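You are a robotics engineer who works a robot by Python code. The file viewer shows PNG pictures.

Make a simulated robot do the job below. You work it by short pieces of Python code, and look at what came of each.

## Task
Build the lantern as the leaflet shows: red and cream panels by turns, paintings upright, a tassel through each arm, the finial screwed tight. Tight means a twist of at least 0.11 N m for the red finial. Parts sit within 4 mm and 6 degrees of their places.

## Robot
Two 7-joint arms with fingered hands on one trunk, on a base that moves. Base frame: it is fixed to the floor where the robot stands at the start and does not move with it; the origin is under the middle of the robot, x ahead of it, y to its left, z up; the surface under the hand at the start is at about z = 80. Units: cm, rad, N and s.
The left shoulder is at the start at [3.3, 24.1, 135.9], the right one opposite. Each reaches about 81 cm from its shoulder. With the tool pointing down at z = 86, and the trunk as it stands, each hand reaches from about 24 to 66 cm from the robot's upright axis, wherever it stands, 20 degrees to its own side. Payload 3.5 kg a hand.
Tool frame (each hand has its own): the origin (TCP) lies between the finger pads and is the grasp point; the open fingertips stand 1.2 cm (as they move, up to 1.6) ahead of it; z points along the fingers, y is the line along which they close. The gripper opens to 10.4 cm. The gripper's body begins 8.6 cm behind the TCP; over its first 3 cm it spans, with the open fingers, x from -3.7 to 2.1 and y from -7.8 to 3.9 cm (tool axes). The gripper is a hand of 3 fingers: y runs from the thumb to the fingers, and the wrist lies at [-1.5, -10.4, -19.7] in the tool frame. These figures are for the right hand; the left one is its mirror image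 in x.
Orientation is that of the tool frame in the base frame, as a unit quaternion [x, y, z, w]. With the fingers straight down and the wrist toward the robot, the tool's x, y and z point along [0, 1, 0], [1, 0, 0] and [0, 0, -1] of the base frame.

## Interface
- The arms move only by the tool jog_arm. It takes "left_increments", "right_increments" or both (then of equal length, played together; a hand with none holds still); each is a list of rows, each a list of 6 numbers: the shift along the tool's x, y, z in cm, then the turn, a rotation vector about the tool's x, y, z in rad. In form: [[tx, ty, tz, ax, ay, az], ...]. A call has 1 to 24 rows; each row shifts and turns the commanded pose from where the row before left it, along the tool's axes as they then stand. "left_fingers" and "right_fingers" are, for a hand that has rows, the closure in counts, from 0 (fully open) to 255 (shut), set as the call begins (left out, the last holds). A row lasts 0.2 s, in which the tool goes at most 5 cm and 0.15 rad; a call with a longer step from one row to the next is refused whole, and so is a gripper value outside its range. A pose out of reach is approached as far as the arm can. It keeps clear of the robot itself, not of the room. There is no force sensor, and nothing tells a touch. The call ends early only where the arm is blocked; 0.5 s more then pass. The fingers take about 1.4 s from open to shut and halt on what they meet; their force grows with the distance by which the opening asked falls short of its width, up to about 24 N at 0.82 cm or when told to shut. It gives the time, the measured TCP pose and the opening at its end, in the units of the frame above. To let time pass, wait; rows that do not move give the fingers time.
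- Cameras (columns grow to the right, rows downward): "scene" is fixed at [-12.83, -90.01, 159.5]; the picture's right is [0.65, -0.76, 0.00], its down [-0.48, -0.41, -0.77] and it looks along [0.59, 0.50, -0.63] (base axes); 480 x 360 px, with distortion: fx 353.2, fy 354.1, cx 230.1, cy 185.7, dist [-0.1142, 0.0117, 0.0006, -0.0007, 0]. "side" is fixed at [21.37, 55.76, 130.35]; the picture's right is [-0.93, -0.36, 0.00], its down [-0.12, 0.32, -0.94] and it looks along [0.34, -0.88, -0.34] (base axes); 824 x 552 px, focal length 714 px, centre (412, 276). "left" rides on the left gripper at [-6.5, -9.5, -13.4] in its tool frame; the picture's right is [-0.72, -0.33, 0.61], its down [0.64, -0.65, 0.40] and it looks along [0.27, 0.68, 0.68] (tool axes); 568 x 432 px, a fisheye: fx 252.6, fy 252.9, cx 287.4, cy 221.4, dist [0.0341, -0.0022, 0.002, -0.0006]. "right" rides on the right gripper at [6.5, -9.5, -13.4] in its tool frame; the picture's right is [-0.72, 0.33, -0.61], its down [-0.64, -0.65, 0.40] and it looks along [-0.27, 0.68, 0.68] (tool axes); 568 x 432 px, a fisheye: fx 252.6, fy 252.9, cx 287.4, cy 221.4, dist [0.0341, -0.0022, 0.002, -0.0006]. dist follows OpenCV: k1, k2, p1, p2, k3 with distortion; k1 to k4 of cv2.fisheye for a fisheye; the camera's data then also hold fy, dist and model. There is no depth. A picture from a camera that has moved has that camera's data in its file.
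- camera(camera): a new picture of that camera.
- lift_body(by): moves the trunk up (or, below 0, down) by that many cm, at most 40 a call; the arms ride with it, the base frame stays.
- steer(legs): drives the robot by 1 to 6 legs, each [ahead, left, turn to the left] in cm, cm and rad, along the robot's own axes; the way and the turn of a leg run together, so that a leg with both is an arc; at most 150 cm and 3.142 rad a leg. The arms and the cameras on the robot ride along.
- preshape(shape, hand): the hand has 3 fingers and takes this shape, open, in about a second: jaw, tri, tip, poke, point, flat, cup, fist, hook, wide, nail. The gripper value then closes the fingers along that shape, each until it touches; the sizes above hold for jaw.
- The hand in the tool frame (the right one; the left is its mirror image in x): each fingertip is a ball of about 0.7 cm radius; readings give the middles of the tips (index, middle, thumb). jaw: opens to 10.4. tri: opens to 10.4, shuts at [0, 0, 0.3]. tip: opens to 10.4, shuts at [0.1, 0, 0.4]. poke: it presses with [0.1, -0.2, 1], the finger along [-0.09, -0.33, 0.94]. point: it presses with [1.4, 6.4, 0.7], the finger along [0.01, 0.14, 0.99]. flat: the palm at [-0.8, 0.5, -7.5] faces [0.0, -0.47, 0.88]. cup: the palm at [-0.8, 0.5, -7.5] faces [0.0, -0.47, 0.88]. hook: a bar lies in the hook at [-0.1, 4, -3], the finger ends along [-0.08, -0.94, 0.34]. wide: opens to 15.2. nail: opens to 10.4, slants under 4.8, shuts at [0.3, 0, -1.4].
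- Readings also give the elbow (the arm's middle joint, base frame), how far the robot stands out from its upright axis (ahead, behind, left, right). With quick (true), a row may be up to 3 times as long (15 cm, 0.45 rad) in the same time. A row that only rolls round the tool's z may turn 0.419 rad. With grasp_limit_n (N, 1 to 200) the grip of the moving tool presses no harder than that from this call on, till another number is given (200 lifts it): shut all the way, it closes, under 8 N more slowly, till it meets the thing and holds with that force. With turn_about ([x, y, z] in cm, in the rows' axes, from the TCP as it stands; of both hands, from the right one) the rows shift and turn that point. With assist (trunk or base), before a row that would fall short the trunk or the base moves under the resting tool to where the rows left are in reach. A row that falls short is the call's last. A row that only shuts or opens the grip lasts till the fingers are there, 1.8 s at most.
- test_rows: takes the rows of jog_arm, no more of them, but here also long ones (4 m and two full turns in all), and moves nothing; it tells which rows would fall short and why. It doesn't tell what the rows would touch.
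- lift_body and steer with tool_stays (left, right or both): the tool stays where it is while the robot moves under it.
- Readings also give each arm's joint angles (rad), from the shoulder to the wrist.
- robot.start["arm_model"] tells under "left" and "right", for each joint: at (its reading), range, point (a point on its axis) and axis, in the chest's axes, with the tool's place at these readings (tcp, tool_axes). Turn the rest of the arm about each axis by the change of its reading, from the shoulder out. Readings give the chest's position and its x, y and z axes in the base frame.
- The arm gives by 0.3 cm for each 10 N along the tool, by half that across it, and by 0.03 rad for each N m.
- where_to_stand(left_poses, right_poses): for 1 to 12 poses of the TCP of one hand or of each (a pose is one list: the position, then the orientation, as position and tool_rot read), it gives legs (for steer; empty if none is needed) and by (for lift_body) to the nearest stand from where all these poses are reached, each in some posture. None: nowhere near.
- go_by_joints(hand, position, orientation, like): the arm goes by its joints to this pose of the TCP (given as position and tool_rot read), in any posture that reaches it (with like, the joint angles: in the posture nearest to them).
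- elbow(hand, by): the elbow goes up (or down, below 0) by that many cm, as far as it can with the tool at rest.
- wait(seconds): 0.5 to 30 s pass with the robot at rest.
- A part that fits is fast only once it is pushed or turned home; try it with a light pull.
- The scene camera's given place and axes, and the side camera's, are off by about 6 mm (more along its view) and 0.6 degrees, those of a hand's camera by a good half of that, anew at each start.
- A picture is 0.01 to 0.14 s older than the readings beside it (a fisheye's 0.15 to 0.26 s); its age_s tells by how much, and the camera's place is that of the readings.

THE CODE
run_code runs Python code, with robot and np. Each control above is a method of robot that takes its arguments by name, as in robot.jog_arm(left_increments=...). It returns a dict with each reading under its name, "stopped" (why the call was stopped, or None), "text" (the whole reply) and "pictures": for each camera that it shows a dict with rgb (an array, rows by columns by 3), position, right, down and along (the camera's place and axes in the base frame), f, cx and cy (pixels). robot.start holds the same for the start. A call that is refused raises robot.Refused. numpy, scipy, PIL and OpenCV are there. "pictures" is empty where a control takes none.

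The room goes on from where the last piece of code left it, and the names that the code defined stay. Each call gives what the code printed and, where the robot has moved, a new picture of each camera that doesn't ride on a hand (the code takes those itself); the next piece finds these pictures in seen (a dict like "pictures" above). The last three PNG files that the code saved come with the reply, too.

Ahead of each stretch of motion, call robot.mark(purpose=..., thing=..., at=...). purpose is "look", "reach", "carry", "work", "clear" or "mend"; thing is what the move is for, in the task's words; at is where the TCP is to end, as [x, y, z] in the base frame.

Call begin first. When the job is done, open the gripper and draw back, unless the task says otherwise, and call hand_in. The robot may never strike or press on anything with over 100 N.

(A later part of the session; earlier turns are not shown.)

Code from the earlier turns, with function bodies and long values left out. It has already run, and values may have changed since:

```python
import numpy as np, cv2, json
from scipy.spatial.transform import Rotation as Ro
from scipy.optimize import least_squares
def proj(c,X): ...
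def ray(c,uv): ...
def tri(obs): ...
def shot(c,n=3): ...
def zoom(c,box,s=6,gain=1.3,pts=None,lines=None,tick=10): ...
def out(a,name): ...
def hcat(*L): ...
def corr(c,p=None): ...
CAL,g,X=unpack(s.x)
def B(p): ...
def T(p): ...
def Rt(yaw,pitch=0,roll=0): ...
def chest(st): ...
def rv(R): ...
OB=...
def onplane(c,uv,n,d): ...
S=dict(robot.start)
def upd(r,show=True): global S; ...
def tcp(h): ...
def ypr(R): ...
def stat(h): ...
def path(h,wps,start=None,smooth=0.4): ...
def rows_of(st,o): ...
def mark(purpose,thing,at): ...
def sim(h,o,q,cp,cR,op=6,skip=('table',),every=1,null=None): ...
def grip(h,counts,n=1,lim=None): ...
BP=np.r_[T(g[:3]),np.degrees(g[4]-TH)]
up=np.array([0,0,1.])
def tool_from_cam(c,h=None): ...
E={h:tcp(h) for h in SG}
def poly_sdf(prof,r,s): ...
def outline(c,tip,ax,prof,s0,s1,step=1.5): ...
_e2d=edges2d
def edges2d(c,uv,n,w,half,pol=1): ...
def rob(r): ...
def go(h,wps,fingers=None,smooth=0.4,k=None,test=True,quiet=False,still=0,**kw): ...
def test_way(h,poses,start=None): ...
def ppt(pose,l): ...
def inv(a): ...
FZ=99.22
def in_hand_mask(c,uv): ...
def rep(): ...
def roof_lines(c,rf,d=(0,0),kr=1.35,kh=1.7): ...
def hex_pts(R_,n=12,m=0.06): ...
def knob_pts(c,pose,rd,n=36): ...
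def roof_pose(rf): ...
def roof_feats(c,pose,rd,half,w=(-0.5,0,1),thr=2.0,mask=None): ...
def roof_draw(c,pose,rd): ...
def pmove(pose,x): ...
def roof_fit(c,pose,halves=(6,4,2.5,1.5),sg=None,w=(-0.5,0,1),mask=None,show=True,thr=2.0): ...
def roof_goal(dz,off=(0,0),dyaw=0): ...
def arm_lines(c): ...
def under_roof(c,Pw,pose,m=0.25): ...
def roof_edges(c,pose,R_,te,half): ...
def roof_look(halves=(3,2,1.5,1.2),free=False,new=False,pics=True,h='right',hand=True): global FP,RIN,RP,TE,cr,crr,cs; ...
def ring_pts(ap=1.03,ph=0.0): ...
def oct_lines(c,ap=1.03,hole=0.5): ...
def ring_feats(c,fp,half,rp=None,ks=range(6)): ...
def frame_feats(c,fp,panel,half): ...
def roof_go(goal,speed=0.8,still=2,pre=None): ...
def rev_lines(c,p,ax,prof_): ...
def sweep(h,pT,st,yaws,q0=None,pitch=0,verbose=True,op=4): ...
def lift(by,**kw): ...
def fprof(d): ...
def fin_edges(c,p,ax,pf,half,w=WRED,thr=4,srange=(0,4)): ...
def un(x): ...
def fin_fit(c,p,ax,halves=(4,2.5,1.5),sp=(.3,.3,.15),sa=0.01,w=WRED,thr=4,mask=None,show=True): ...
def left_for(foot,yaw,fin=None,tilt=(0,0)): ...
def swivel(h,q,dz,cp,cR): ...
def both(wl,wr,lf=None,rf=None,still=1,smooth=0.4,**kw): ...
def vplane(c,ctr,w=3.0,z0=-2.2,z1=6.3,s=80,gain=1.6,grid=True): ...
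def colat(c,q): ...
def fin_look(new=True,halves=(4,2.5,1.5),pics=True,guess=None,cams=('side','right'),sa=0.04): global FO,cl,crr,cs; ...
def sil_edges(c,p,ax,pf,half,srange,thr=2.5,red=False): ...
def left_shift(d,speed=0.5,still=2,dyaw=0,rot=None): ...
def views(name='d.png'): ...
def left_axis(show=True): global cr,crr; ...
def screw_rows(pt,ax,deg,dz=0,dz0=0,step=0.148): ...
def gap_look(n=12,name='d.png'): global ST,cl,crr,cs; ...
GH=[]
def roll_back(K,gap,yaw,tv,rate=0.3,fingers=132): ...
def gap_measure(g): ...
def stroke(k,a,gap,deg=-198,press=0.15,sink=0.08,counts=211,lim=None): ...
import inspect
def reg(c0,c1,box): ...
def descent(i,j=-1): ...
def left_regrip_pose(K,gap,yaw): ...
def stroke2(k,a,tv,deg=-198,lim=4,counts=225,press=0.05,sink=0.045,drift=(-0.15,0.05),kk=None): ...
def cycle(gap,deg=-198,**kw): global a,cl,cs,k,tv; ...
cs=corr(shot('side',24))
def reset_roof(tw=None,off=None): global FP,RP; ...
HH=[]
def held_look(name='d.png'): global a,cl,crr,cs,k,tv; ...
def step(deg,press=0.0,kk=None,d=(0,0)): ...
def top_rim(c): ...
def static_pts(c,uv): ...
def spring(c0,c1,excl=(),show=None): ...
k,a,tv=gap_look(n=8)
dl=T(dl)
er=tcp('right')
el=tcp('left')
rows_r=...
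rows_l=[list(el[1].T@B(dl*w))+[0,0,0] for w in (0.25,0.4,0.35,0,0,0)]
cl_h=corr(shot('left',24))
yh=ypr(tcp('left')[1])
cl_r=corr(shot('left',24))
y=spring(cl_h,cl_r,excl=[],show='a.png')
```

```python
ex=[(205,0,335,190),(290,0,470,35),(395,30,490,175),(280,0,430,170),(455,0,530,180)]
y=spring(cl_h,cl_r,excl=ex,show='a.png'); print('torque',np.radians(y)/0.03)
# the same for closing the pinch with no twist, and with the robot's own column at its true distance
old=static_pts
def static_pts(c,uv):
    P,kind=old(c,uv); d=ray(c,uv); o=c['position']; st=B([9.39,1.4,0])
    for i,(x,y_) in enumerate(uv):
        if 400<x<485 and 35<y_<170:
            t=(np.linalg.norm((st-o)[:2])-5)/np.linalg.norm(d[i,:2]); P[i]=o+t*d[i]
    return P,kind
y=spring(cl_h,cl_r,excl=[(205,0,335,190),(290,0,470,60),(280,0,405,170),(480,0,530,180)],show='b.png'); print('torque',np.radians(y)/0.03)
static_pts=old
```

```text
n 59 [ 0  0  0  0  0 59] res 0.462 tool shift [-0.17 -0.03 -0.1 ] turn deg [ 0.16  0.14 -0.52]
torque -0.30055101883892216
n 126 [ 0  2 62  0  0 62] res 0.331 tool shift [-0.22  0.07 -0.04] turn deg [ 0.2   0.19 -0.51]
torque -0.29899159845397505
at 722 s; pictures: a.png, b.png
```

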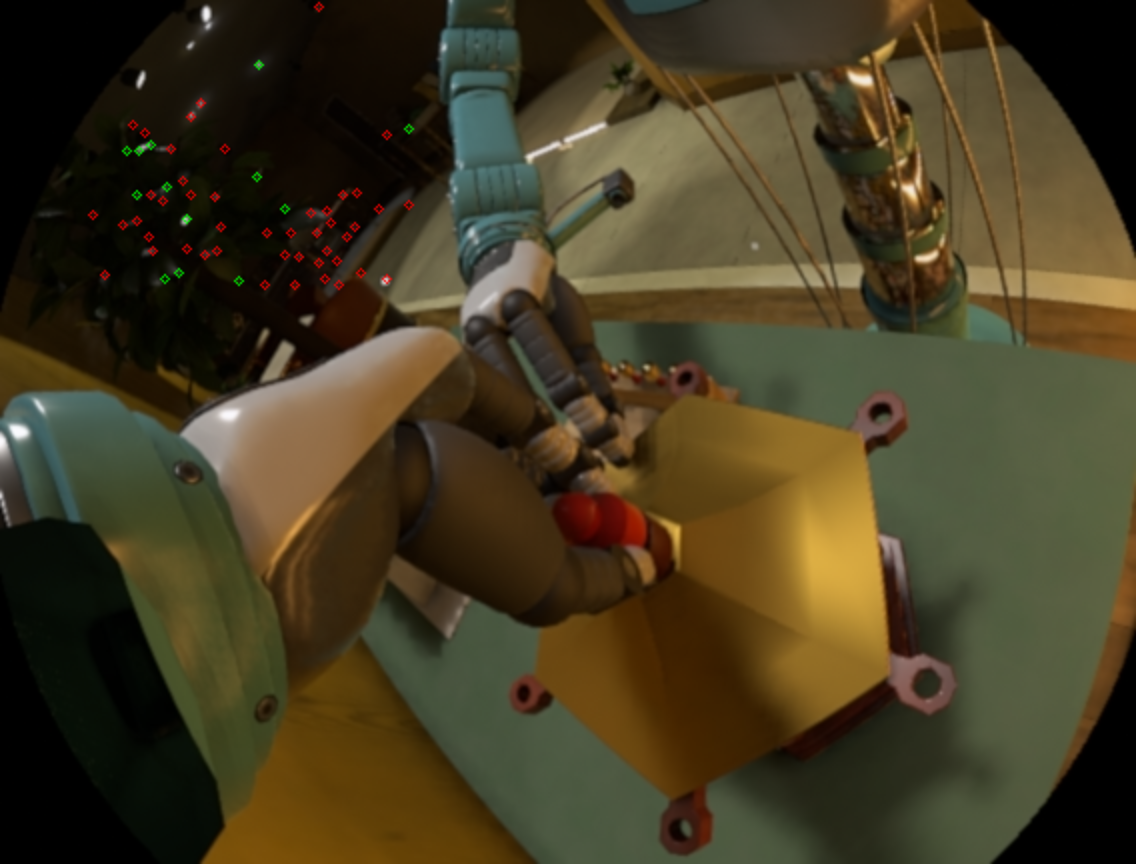

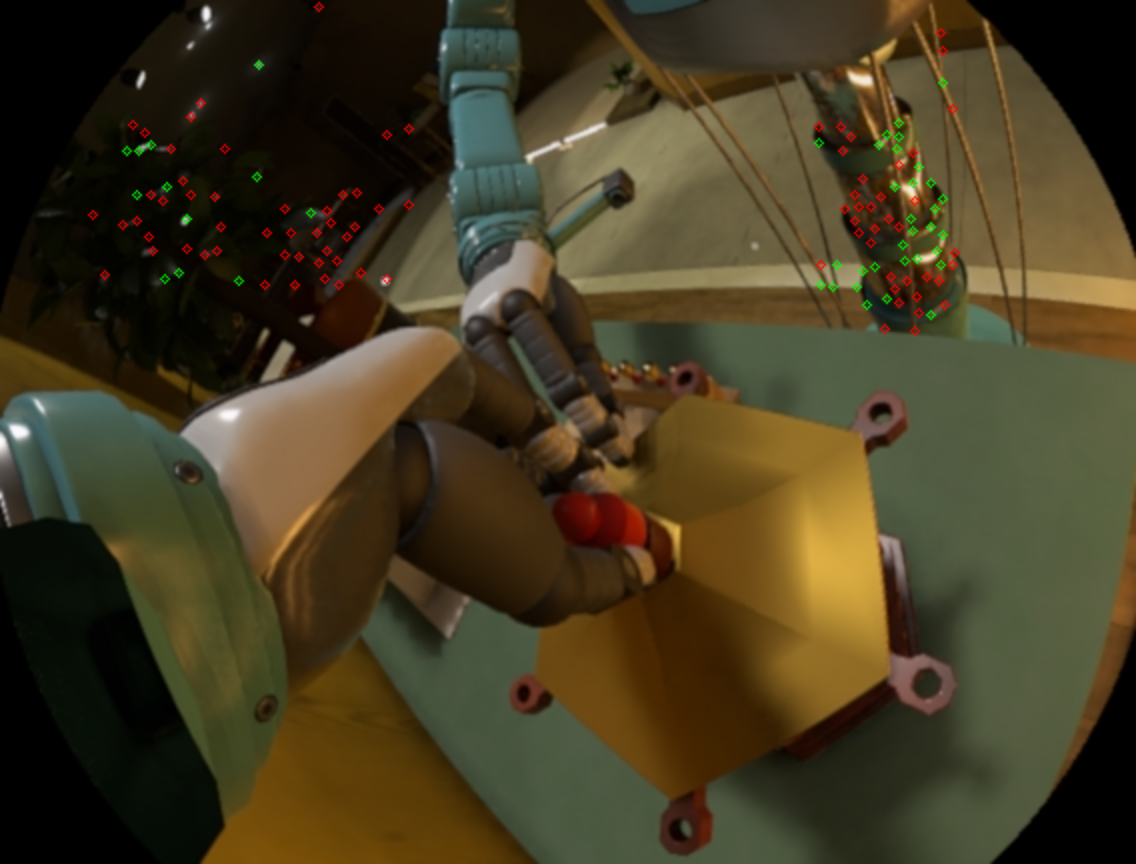

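```python
for (i,j,nm) in [(3,4,'stroke2'),(6,7,'stroke3'),(9,10,'stroke4')]:
    print(nm,[np.round(reg(GH[i][0],GH[j][0],b),2).tolist() for b in [(112,102,150,136),(195,85,245,135),(230,112,275,150),(130,35,200,90)]])
print('final',[np.round(reg(HH[-2][0],HH[-1][0],b),2).tolist() for b in [(132,112,170,148),(180,98,228,140),(215,122,260,155),(110,50,170,100)]])
# what a pure 0.5 deg turn about the tool axis would show
tvh=tool_from_cam(HH[-2][2]); 
for nm,p in [('camera',[-6.5,-9.5,-13.4]),('wrist',[1.5,-8,-17]),('back',[1,0,-12])]:
    P=ppt(tvh,np.array(p)); P2=tvh[0]+Ro.from_rotvec(up*np.radians(-0.5)).apply(P-tvh[0]); print(nm,proj(cs,P),proj(cs,P2)-proj(cs,P))
```

```text
stroke2 [[-0.3, 0.1], [-0.31, 0.27], [-0.21, 0.35], [-0.47, 0.05]]
stroke3 [[-0.36, 0.03], [-0.39, -0.11], [-0.29, -0.11], [-0.34, 0.13]]
stroke4 [[0.16, -0.87], [0.33, -0.33], [0.16, -0.16], [0.82, -0.44]]
final [[-0.1, -0.45], [0.18, -0.37], [0.22, -0.33], [0.23, -0.33]]
camera [[163.56 138.64]] [[-0.65 -0.11]]
wrist [[171.6   89.97]] [[ 0.12 -0.07]]
back [[257.4  132.07]] [[ 0.08 -0.01]]
at 722 s; pictures: none, as the robot has not moved
```

```python
def side_obs(c0,c1,tvh,items):
    o=[]
    for box,pt in items:
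        uv=np.array([(box[0]+box[2])/2,(box[1]+box[3])/2]); d=ray(c0,uv)[0]; P=ppt(tvh,np.array(pt))[0]; t=(P-c0['position'])@d; Q=c0['position']+t*d
        o.append((Q,reg(c0,c1,box))); print(box,'miss %.1f'%np.linalg.norm(Q-P),o[-1][1])
    return o
items=[((132,112,168,148),[-7,-10.5,-14.5]),((190,98,228,135),[0.5,-6.5,-13]),((225,122,262,152),[0,-2,-9.5]),((262,146,298,178),[0,2,-7.5]),((120,60,160,100),[1.5,-10.4,-19.7])]
ob=side_obs(HH[-2][0],HH[-1][0],tvh,items)
g=lambda c:c
boxes=[(92,0,114,18),(58,30,80,48),(88,46,108,64),(58,60,92,84),(84,100,104,118),(260,58,305,86),(425,25,470,75),(430,110,490,170),(160,130,200,175)]
dep=[250,250,250,200,200,300,70,95,200]
lo=[]
for b,dd in zip(boxes,dep):
    uv=np.array([(b[0]+b[2])/2,(b[1]+b[3])/2]); P=cl_h['position']+ray(cl_h,uv)[0]*dd; lo.append((P,reg(cl_h,cl_r,b))); print(b,lo[-1][1])
def f(x):
    R=Ro.from_rotvec(B(np.radians(x[3:]))).as_matrix(); t=B(x[:3]); mv=lambda P:tvh[0]+R@(P-tvh[0])+t
    r=[(proj(cs,mv(Q))[0]-proj(cs,Q)[0]-d)/0.08 for Q,d in ob]
    iv=lambda P:tvh[0]+R.T@(P-t-tvh[0])
    r+=[(proj(cl_h,iv(P))[0]-proj(cl_h,P)[0]-d)/0.1 for P,d in lo]
    f.r=np.array(r); return np.r_[np.concatenate(r),x[:3]/0.2]
s=least_squares(f,np.zeros(6),loss='soft_l1'); f(s.x); print(s.x); print(f.r.T)
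```

```text
(132, 112, 168, 148) miss 0.1 [-0.11 -0.45]
(190, 98, 228, 135) miss 2.1 [ 0.2  -0.36]
(225, 122, 262, 152) miss 2.3 [ 0.25 -0.31]
(262, 146, 298, 178) miss 1.2 [ 0.31 -0.16]
(120, 60, 160, 100) miss 1.6 [ 0.21 -0.32]
(92, 0, 114, 18) [-1.9   1.63]
(58, 30, 80, 48) [-2.    1.57]
(88, 46, 108, 64) [-2.32  1.89]
(58, 60, 92, 84) [-2.01  1.64]
(84, 100, 104, 118) [-2.07  1.82]
(260, 58, 305, 86) [-2.31  1.83]
(425, 25, 470, 75) [-2.39  1.76]
(430, 110, 490, 170) [-2.46  1.26]
(160, 130, 200, 175) [-2.1   0.97]
[-0.1   0.06  0.03  0.22  0.21 -0.58]
[[-6.56  0.81  0.07 -0.1   2.65  0.63  0.99  3.33  0.29 -0.    0.28 -2.48 -0.36 -0.14]
 [-5.85  0.48  1.01  0.77 -1.27  0.15  0.04 -1.9   0.18 -0.38  0.49 -1.38 -0.64  9.56]]
at 722 s; pictures: none, as the robot has not moved
```

```python
cs=corr(shot('side',8)); sc=corr(shot('scene',8))
print({k_:T(v) if False else v for k_,v in X.items() if k_.startswith('T')}); print('side cam',T(cs['position']))
out(hcat(zoom(cs,(455,320,565,430),8,1.5),zoom(sc,(300,225,400,310),8,1.3)),'a.png')
```

```text
{'T0': array([ 42.41, -20.98,  86.82]), 'T1': array([ 41.55, -24.31,  86.83]), 'T2': array([ 40.66, -27.59,  86.82]), 'T3': array([ 39.77, -30.91,  86.82]), 'T4': array([ 38.88, -34.23,  86.81]), 'T5': array([ 37.98, -37.55,  86.81])}
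side cam [  6.27  59.86 130.15]
at 722 s; pictures: a.png
```

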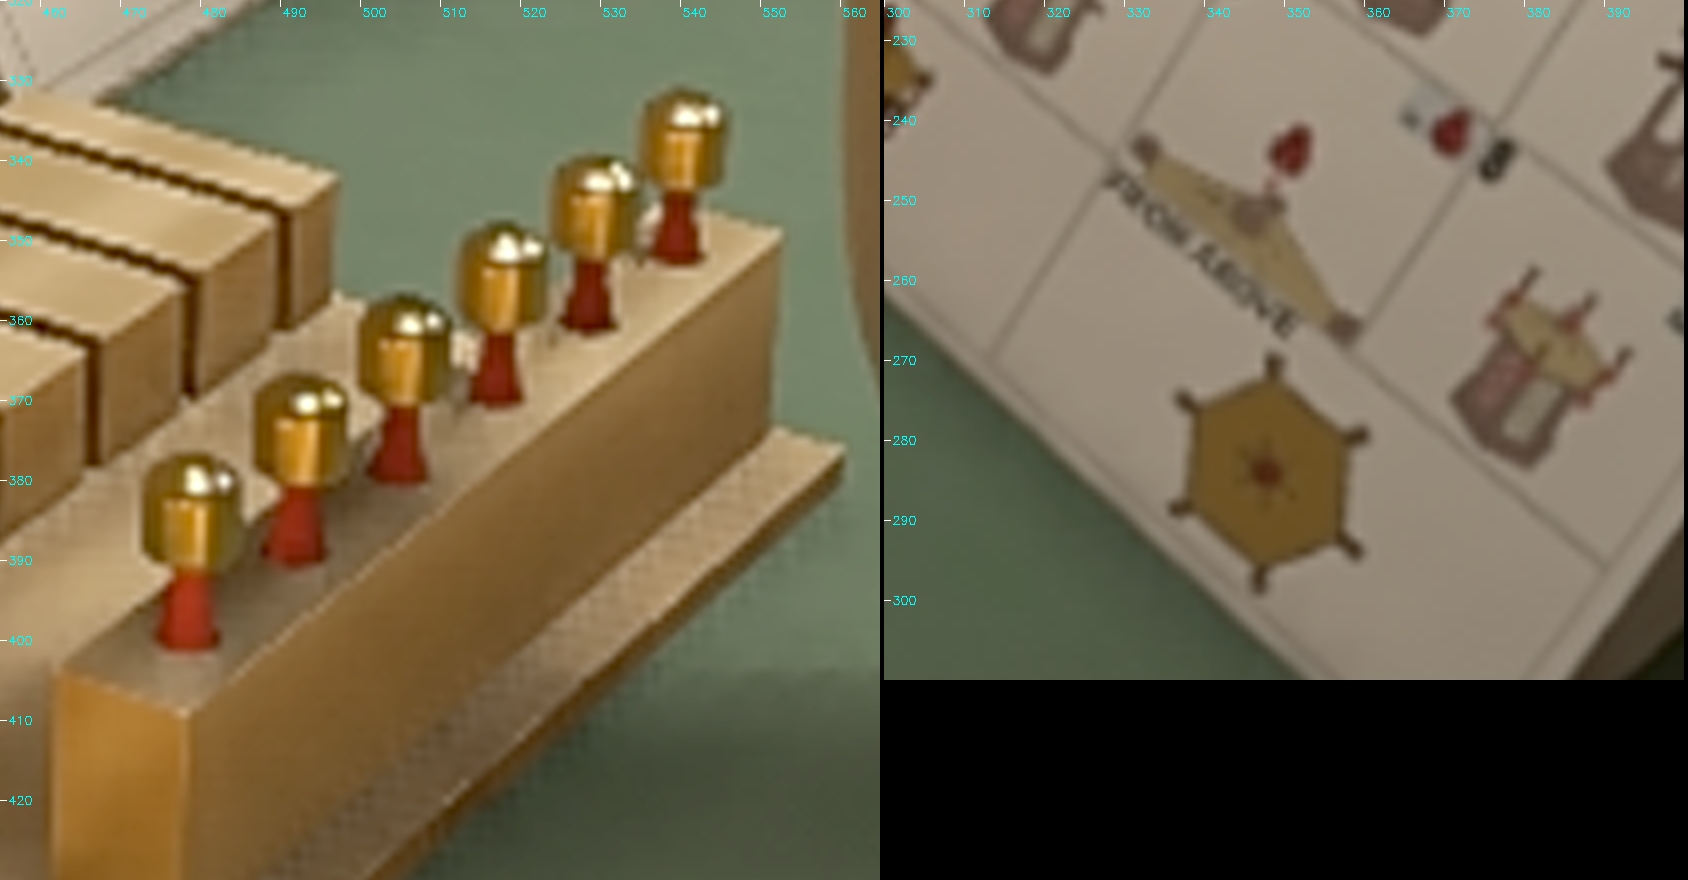

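```python
TS=[T(X['T%d'%i]) for i in range(6)]; print(np.array(TS))
def hole(kk,fp=None):
    fp=np.array([BP[0]+0.1,BP[1]-0.05,BP[3]-0.1]) if fp is None else fp; t=np.radians(fp[2]+60*kk); return np.array([fp[0]+11.45*np.cos(t),fp[1]+11.45*np.sin(t),FZ])
print(np.array([hole(i) for i in range(6)]))
E['left']=tcp('left'); E['right']=tcp('right'); pl=T(E['left'][0]); pr=T(E['right'][0])
Rp=Rt(-25,2,0)
print(test_way('left',[(pl+[0,0,5.8],E['left'][1]),((56,-1,112),Rt(-70,2)),((47,-9,100),Rp),(TS[0]+[0,0,0.6],Rp),(TS[0]+[0,0,9],Rp),((52,-4,110),Rp),(hole(5)+[0,0,10],Rt(10,2)),(hole(5)+[0,0,1.8],Rt(10,2)),(hole(5)+[0,0,10],Rt(10,2)),(TS[5]+[0,0,14],Rp),(TS[5]+[0,0,0.6],Rp)]))
print(test_way('left',[(pl+[0,0,5.8],E['left'][1]),((56,-1,112),Rt(-70,2)),(hole(0)+[0,0,10],Rt(-35,2)),(hole(0)+[0,0,1.8],Rt(-35,2)),(hole(1)+[0,0,10],Rt(-10,2)),(hole(1)+[0,0,1.8],Rt(-10,2)),(hole(2)+[0,0,10],Rt(15,2)),(hole(2)+[0,0,1.8],Rt(15,2))]))
print(test_way('right',[(pr+[-2,-2,2.5],E['right'][1]),((46,-22,104),Rt(15,40)),((33,-44,100),Rt(-15,35))]))
print(OB.keys() if isinstance(OB,dict) else OB)
```

```text
[[ 46.38  -9.37  86.82]
 [ 46.4  -12.8   86.83]
 [ 46.39 -16.21  86.82]
 [ 46.39 -19.65  86.82]
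 [ 46.37 -23.08  86.81]
 [ 46.36 -26.52  86.81]]
[[73.56 12.69 99.22]
 [63.77 18.64 99.22]
 [53.73 13.14 99.22]
 [53.48  1.69 99.22]
 [63.26 -4.25 99.22]
 [73.3   1.25 99.22]]
left hand would fall short: row 3, 4, 5, 6, 10, 11 (row 3: the arm would meet the other arm; short by 3.6 cm and 0.157 rad; the last pose is in reach with the trunk moved by -15.0 cm; with assist the robot looks for a place from which the rows are in reach)
left fingertips at the last pose, as now bent (base frame): [[39.9, -39.9, 86.9], [41.0, -38.6, 86.9], [35.5, -35.5, 86.8]]
left hand would fall short: row 7 (row 7: joint 4 at its end (1 is at the shoulder); short by 0.7 cm and 0.017 rad; another posture of the arm reaches the last pose; with assist the robot looks for a place from which the rows are in reach)
left fingertips at the last pose, as now bent (base frame): [[58.4, -1.7, 100.6], [58.4, 0.0, 100.6], [52.2, -1.2, 100.4]]
every row is in reach
right fingertips at the last pose, as now bent (base frame): [[21.5, -50.9, 100.0], [20.6, -52.4, 100.0], [19.9, -50.7, 99.1]]
dict_keys(['leaf', 'wall', 'table', 'shelf', 'tassels', 'lantern', 'arms'])
at 722 s; pictures: scene, side
```

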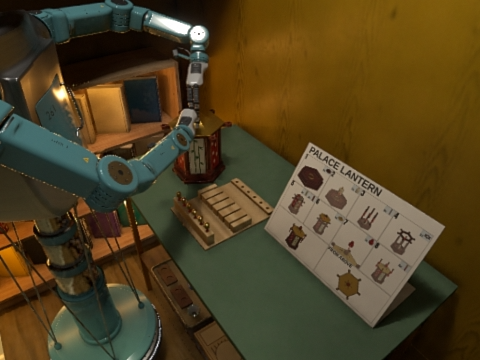

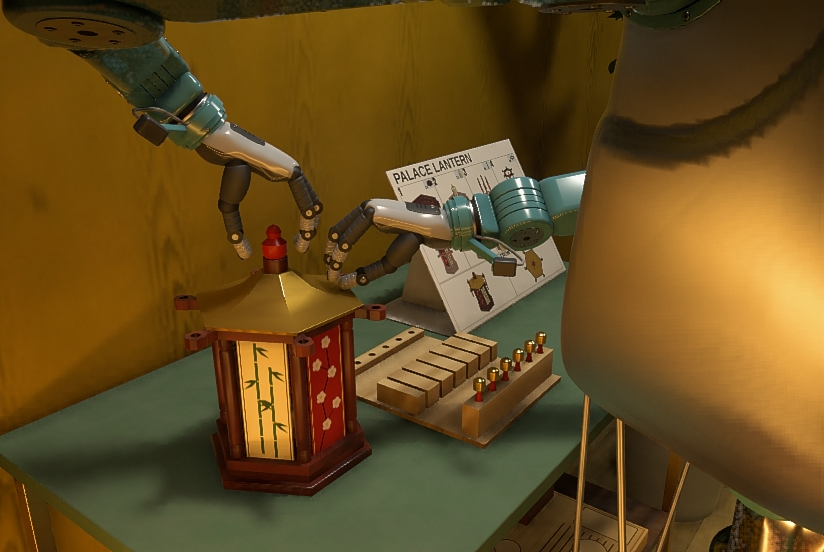

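```python
print(OB)
wl=[(pl+[0,0,5.8],E['left'][1],1.3),((56,-1,112),Rt(-72,2),2.5,0.145),((47.5,-8.5,102),Rp,3,0.145),(TS[0]+[0,0,4.6],Rp,3)]
wr=[(pr+[-0.5,-0.4,0.9],E['right'][1],0.5),(pr+[-3,-4,3],Rt(39,44),2.5),((46,-22,104),Rt(15,40),4.5),((33,-44,100),Rt(-15,35),4.5)]
stL,oL=path('left',wl,start=E['left']); stR,oR=path('right',wr,start=E['right']); print(len(oL),len(oR))
cp,cR=chest(S)
sim('left',oL,np.array(S['left_joint angles']),cp,cR,op=4,every=2); print()
sim('right',oR,np.array(S['right_joint angles']),cp,cR,op=1,every=2)
n=max(len(oL),len(oR))+1; oL+=[oL[-1]]*(n-len(oL)); oR+=[oR[-1]]*(n-len(oR))
print(robot.test_rows(left_increments=rows_of(stL,oL),right_increments=rows_of(stR,oR))['text'])
```

```text
{'leaf': <function <lambda> at 0x7fcaac4a0040>, 'wall': <function <lambda> at 0x7fcaac796e80>, 'table': <function <lambda> at 0x7fcaac796fc0>, 'shelf': <function <lambda> at 0x7fcaac4a0220>, 'tassels': <function <lambda> at 0x7fcaac4ec040>, 'lantern': <function <lambda> at 0x7fcaac396c00>, 'arms': <function armsd at 0x7fcaac7971a0>}
23 17
0 [ 63.68   7.58 106.92] e0.00 [ 1.54  0.94 -1.8   1.27  2.35 -1.24 -1.62] elb z 133.9 lantern (0.3, 7)
2 [ 63.68   7.58 109.02] e0.00 [ 1.58  0.95 -1.8   1.3   2.35 -1.27 -1.58] elb z 134.8 lantern (2.2, 7)
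4 [ 63.63   7.52 111.45] e0.00 [ 1.63  0.97 -1.79  1.33  2.35 -1.3  -1.54] elb z 135.8 lantern (4.5, 12)
6 [ 62.18   5.9  112.31] e0.00 [ 1.68  1.03 -1.81  1.51  2.3  -1.12 -1.3 ] elb z 136.5 lantern (5.2, 12)
8 [ 59.86   3.32 112.19] e0.01 [ 1.75  1.1  -1.9   1.77  2.11 -0.83 -0.85] elb z 137.3 lantern (5.4, 12)
10 [ 57.55   0.73 112.08] e0.00 [ 1.88  1.09 -2.06  1.99  1.71 -0.62 -0.19] elb z 139.0 lantern (7.3, 12)
12 [ 55.04  -1.83 110.79] e0.00 [ 1.88  1.   -2.11  2.16  1.08 -0.64  0.69] elb z 139.5 lantern (10.1, 12)
14 [ 52.17  -4.38 107.5 ] e0.00 [ 1.69  0.86 -2.02  2.26  0.66 -0.95  1.32] elb z 136.5 arms (8.0, 12)
16 [ 49.29  -6.92 104.11] e0.01 [ 1.52  0.64 -1.97  2.25  0.52 -1.31  1.72] elb z 132.6 arms (8.5, 8)
18 [47.31 -8.64 99.81] e0.00 [ 1.38  0.47 -1.97  2.14  0.45 -1.48  1.93] elb z 128.5 arms (8.9, 8)
20 [46.67 -9.15 94.18] e0.00 [ 1.26  0.41 -2.03  2.    0.33 -1.42  1.97] elb z 125.1 tassels (5.1, 12)
22 [46.38 -9.37 91.42] e0.01 [ 1.21  0.38 -2.06  1.92  0.28 -1.38  2.  ] elb z 123.5 tassels (2.5, 7)

0 [ 59.26   1.4  102.25] e0.00 [ 0.85  0.04 -1.42  1.18  0.12  0.06  0.7 ] elb z 115.5 lantern (0.8, 12)
2 [ 58.7    0.81 103.05] e0.00 [ 0.86  0.07 -1.41  1.26  0.12  0.02  0.71] elb z 115.6 lantern (1.6, 12)
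4 [ 56.44  -2.54 104.67] e0.00 [ 0.82  0.22 -1.36  1.5   0.12 -0.13  0.7 ] elb z 115.1 lantern (4.0, 12)
6 [ 52.6   -9.55 104.73] e0.00 [ 0.66  0.42 -1.21  1.77  0.04 -0.29  0.7 ] elb z 113.2 lantern (9.5, 7)
8 [ 48.44 -17.4  104.27] e0.00 [ 0.46  0.61 -1.03  1.97 -0.05 -0.37  0.74] elb z 112.7 tassels (14.5, 12)
10 [ 44.15 -25.13 103.42] e0.00 [ 0.22  0.76 -0.81  2.09 -0.15 -0.4   0.83] elb z 113.4 tassels (13.8, 12)
12 [ 39.68 -32.7  102.06] e0.00 [-0.06  0.85 -0.55  2.14 -0.26 -0.38  0.95] elb z 114.7 tassels (14.5, 12)
14 [ 35.21 -40.25 100.68] e0.00 [-0.31  0.87 -0.27  2.13 -0.34 -0.34  1.06] elb z 116.2 tassels (18.9, 7)
16 [ 33. -44. 100.] e0.00 [-0.41  0.86 -0.14  2.1  -0.36 -0.33  1.11] elb z 116.7 tassels (21.9, 7)
every row is in reach
left fingertips at the last pose, as now bent (base frame): [[44.4, -23.3, 91.0], [45.5, -22.0, 91.0], [40.0, -19.0, 90.8]]
right fingertips at the last pose, as now bent (base frame): [[21.4, -50.9, 100.0], [20.6, -52.4, 100.0], [19.9, -50.7, 99.1]]
at 722 s; pictures: scene, side
```

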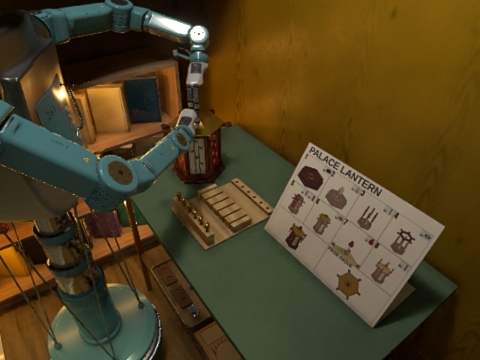

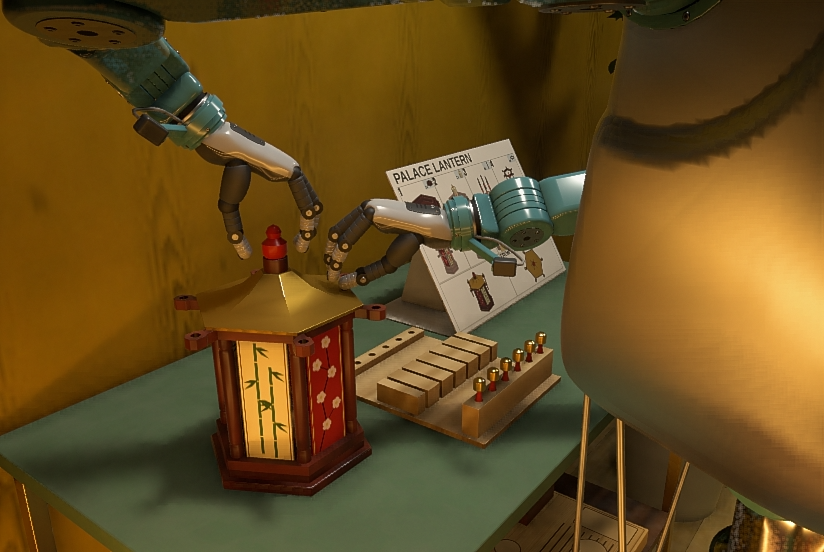

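```python
mark('reach','tassel',TS[0]+[0,0,0.6])
both(wl,wr,still=1)
cl=corr(shot('left',4)); cs=corr(shot('side',4))
pp=np.array([B(t) for t in TS])
out(hcat(zoom(cl,(220,170,440,390),4,1.5,pts=proj(cl,pp)),zoom(cs,(160,200,580,510),2.8,1.5,pts=proj(cs,pp))),'a.png')
print('arms',[np.round(reg(GH[1][0],cs,box)/8.5,2).tolist() for box in [(172,288,200,310),(180,325,212,348),(288,333,318,358),(355,300,390,323)]],'base',np.round(reg(GH[1][0],cs,(290,455,330,498))/8.5,2),top_rim(cs))
```

```text
left t=727.2 T [46.61 -9.53 91.28] ypr [-25.04   2.51  -0.04] w 4.51 q [ 1.19  0.38 -2.04  1.91  0.26 -1.38  1.98] elb [ 49.9   17.88 123.1 ]
right t=727.2 T [ 32.59 -43.84  99.86] ypr [-14.92  34.81  -0.54] w 0.21 q [-0.42  0.88 -0.15  2.1  -0.41 -0.33  1.16] elb [-14.04 -39.5  116.86]
Traceback (most recent call last):
  File "code476", line 5, in <module>
    out(hcat(zoom(cl,(220,170,440,390),4,1.5,pts=proj(cl,pp)),zoom(cs,(160,200,580,510),2.8,1.5,pts=proj(cs,pp))),'a.png')
                                                              ~~~~^^^^^^^^^^^^^^^^^^^^^^^^^^^^^^^^^^^^^^^^^^^^^^
  File "code4", line 10, in zoom
    a=cv2.warpAffine(c['rgb'],M,((x1-x0)*s,(y1-y0)*s),flags=cv2.INTER_CUBIC)
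cv2.error: OpenCV(4.12.0) :-1: error: (-5:Bad argument) in function 'warpAffine'
> Overload resolution failed:
>  - Can't parse 'dsize'. Sequence item with index 0 has a wrong type
>  - Can't parse 'dsize'. Sequence item with index 0 has a wrong type
at 727 s; pictures: scene, side
```

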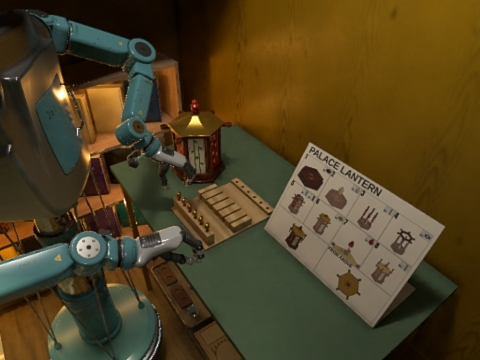

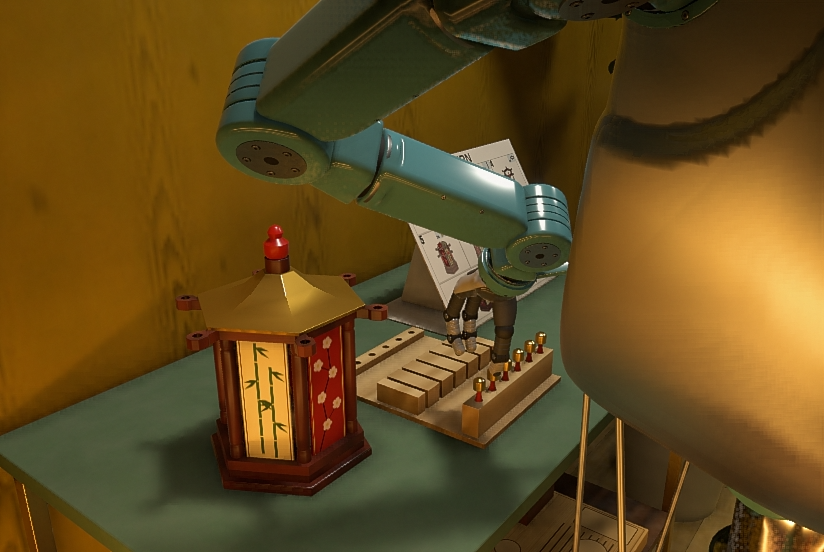

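```python
out(hcat(zoom(cl,(240,190,400,350),6,1.5,pts=proj(cl,pp)),zoom(cs,(430,280,570,440),6,1.5,pts=proj(cs,pp))),'a.png'); out(cl['rgb'],'b.png')
print('arms',[np.round(reg(GH[1][0],cs,box)/8.5,2).tolist() for box in [(172,288,200,310),(180,325,212,348),(288,333,318,358),(355,300,390,323)]],'base',np.round(reg(GH[1][0],cs,(290,455,330,498))/8.5,2),top_rim(cs))
```

```text
arms [[-0.07, -0.0], [-0.08, 0.02], [-0.08, -0.01], [-0.08, -0.0]] base [-0.02 -0.01] [-0.12 -0.43 -0.14  0.08]
at 727 s; pictures: a.png, b.png
```

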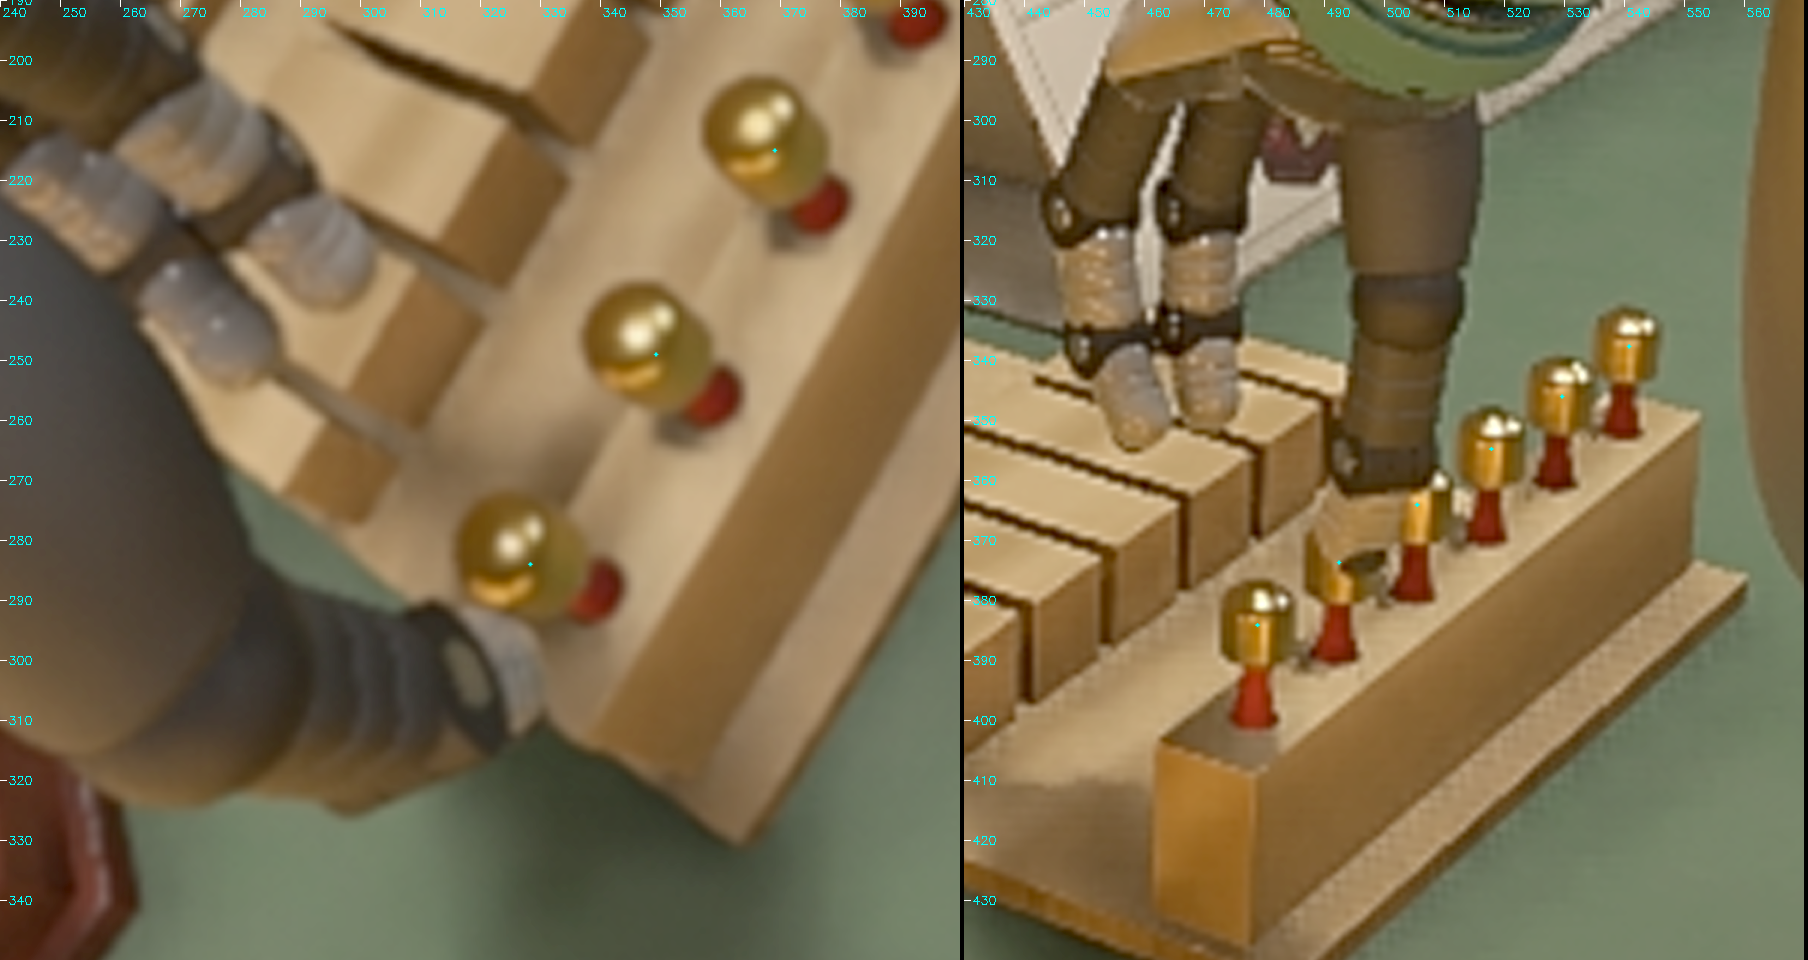

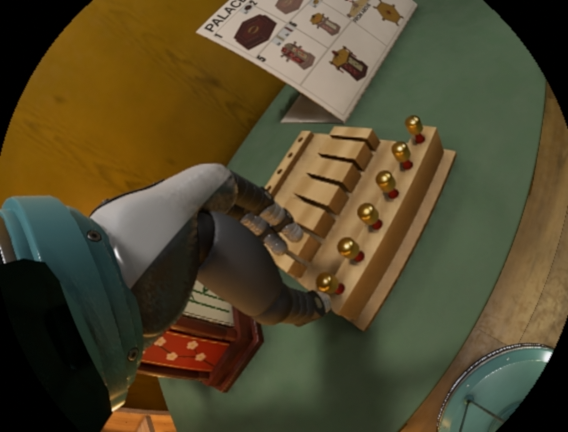

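```python
ims=[vplane(cs,B(TS[i]),w=1.5,z0=-3.5,z1=1.8,s=120,gain=1.4)[0] for i in (0,4,5)]+[vplane(cl,B(TS[i]),w=1.5,z0=-3.5,z1=1.8,s=120,gain=1.4)[0] for i in (4,5)]
out(hcat(*ims),'a.png')
# bead centres by eye in the hand camera
bc=np.array([[326.8,282.6],[347.8,247.7],[367.4,213.4]])
for i in range(3):
    print(tri([cl,cs],[bc[i],proj(cs,pp[i])[0]]) if False else T(onplane(cl,bc[i],86.85)))
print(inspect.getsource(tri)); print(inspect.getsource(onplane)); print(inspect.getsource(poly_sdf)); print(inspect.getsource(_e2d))
```

```text
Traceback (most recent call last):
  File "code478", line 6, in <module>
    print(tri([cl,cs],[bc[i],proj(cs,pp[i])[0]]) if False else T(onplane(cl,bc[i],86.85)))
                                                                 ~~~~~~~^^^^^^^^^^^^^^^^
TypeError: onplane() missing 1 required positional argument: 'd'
at 727 s; pictures: a.png
```

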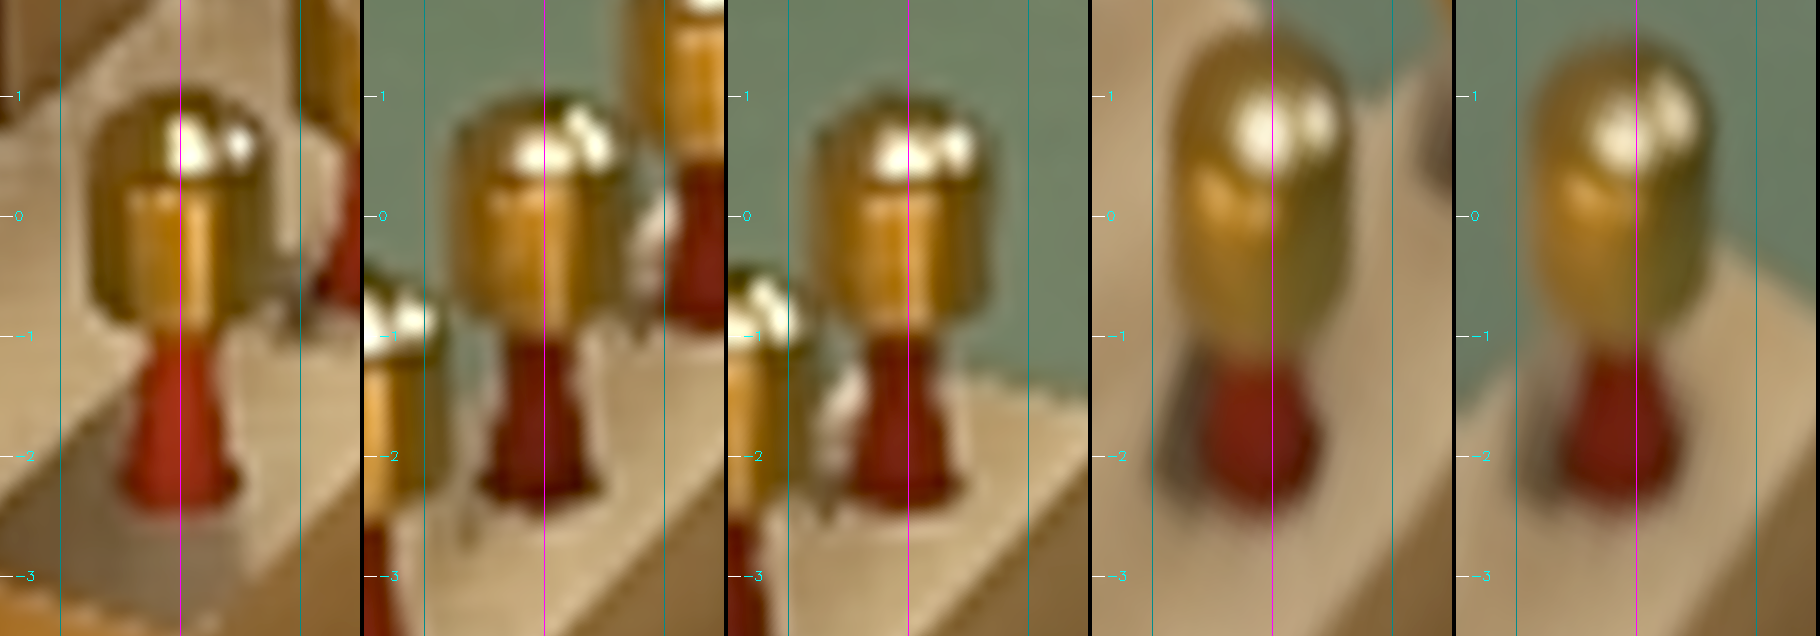

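```python
BEAD=[(-0.6,0.0),(-0.6,0.76),(0.55,0.76),(0.74,0.6),(0.87,0.33),(0.92,0.0)]
ol=[outline(cl,p,up,BEAD,-1,1)[0] for p in pp]; os_=[outline(cs,p,up,BEAD,-1,1,step=1)[0] for p in pp]
out(hcat(zoom(cl,(300,100,450,310),5,1.5,pts=np.vstack(ol)),zoom(cs,(460,320,560,420),9,1.5,pts=np.vstack(os_))),'a.png')
```

```text
at 727 s; pictures: a.png
```

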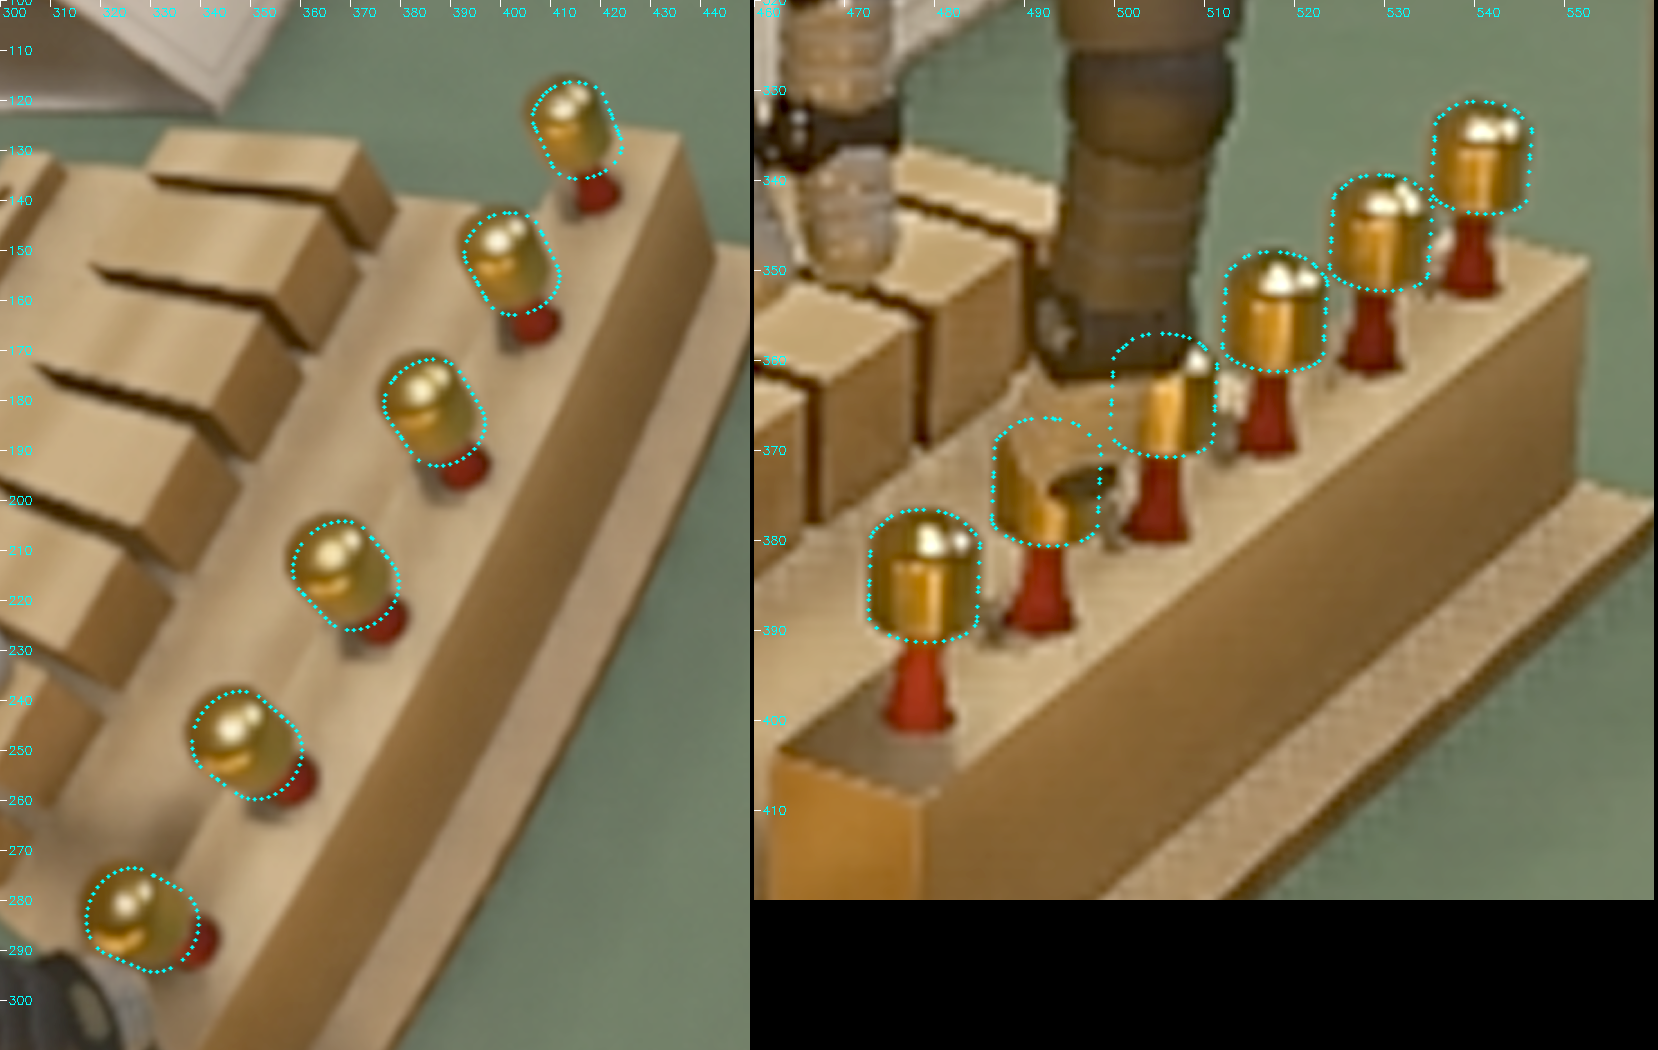

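```python
LEFTIN=[0,1,2,3,4,5]
def rack_look(h='left',pics=True,new=True):
    global cl
    c0=corr(shot(h,2)) if new else cl; x=np.zeros(6); SG=np.r_[[.2]*3,[.006]*3]; P=[B(TS[i]) for i in LEFTIN]
    for half in (3.5,2,1.5):
        c=corr(c0,x); obs=[]
        for p in P:
            uv,n=outline(c,p,up,BEAD,-1,1); e,b=edges2d(c,uv,n,(-0.25,0,1),half,1)
            neck=proj(c,p-up*1.0)[0]; far=np.linalg.norm(uv-neck,axis=1)>0.55*np.linalg.norm(uv-proj(c,p)[0],axis=1).mean()
            ok=(b>2.5)&far&~in_hand_mask(c,e)
            Q=c['position']+ray(c,uv[ok])*np.linalg.norm(p-c['position']); obs.append((Q,e[ok],n[ok]))
        def f(y):
            cc=corr(c0,y); f.r=np.concatenate([((proj(cc,Q)-e)*n).sum(1) for Q,e,n in obs if len(Q)]); return np.r_[0.45*rob((f.r-y[6] if len(y)>6 else f.r)/0.4),y/SG]
        x=least_squares(f,x,x_scale=SG).x
    f(x); c=corr(c0,x); tv=tool_from_cam(c); cl=c0; rack_look.c=c
    print('n',[len(o[0]) for o in obs],'res %.2f'%np.median(np.abs(f.r)),'vision-reading',T(tv[0]-tcp(h)[0]),np.degrees(T(rv(tv[1]@tcp(h)[1].T))),'bead in tool',ppt(inv(tv),P[0])[0])
    if pics:
        uv=proj(c,np.array(P)); lo=uv.min(0)-30; hi=uv.max(0)+30; lo=np.minimum(lo,[250,220]); hi=np.maximum(hi,[340,310])
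        out(zoom(c,(*lo,*hi),5,1.5,pts=np.vstack([outline(c,p,up,BEAD,-1,1)[0] for p in P])),'c.png')
    return tv
tv=rack_look()
GP=np.array([0.24,-0.1,0.6])   # bead centre in the left tool when pinched
def pick_pose(i,R): return TS[i]-T(R@GP)
print(pick_pose(0,Rp),T(tv[0]))
```

```text
n [32, 39, 42, 37, 36, 33] res 0.18 vision-reading [-0.21  0.08 -0.15] [-0.04  0.24 -0.17] bead in tool [ 0.07 -0.22  4.31]
[46.35 -9.62 87.43] [46.39 -9.45 91.13]
at 727 s; pictures: c.png
```

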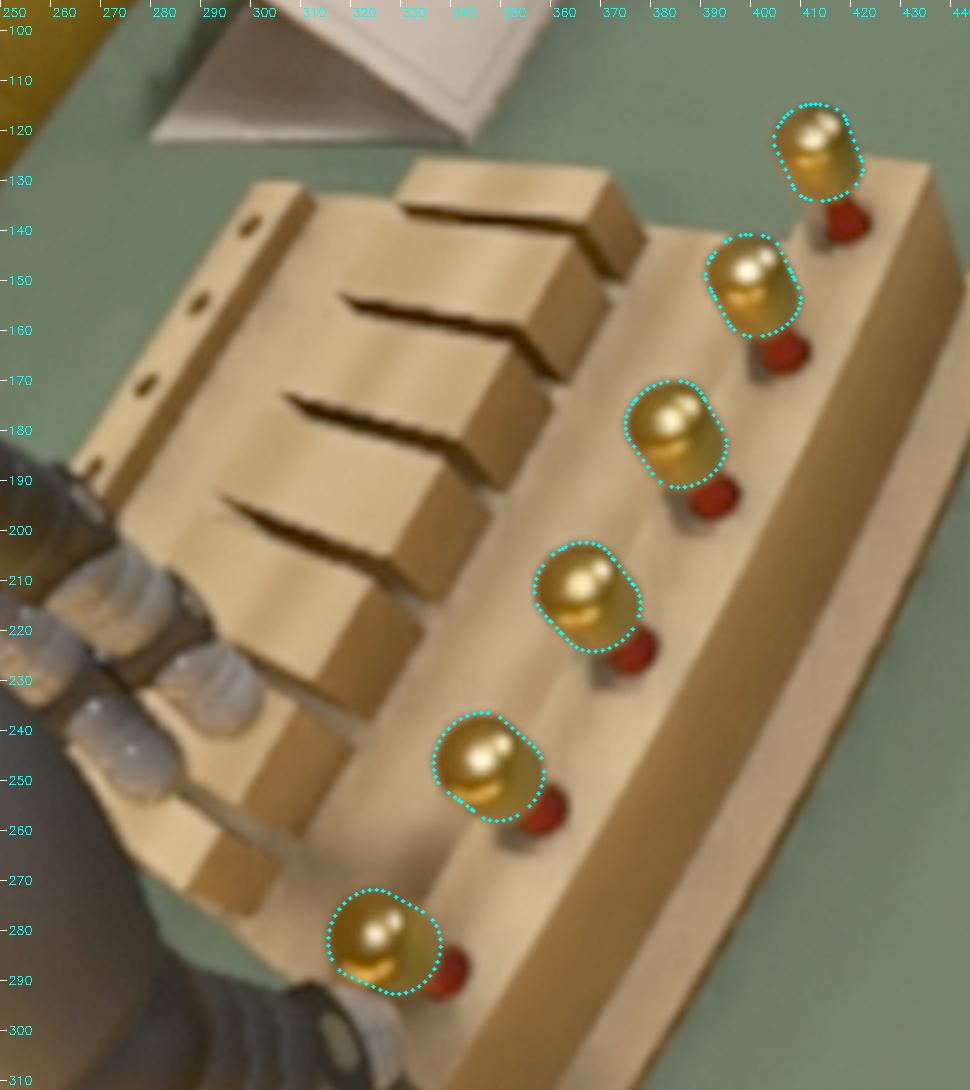

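```python
GP=np.array([0.22,0.05,0.6]); E['left']=tv
go('left',[(pick_pose(0,Rp)+[0,0,1.2],Rp,1.5),(pick_pose(0,Rp),Rp,0.7)],fingers=175,smooth=0.3,still=1,k=0)
tv=rack_look(); print(S['left_fingertips'])
```

```text
left t=728.7 aim [46.22 -9.54 87.42] read-aim [0.09 0.16 0.15] [ 0.5  -0.27  0.07] w 3.14 q [ 1.13  0.34 -2.07  1.79  0.22 -1.32  2.  ] elb [ 48.94  17.47 121.27]
n [42, 44, 48, 39, 40, 37] res 0.17 vision-reading [-0.12  0.02 -0.03] [-0.08  0.15 -0.33] bead in tool [0.06 0.15 0.72]
[[-0.64, 2.3, 0.41], [1.06, 2.26, 0.46], [-0.01, -2.42, 0.26]]
at 729 s; pictures: scene, side, c.png
```

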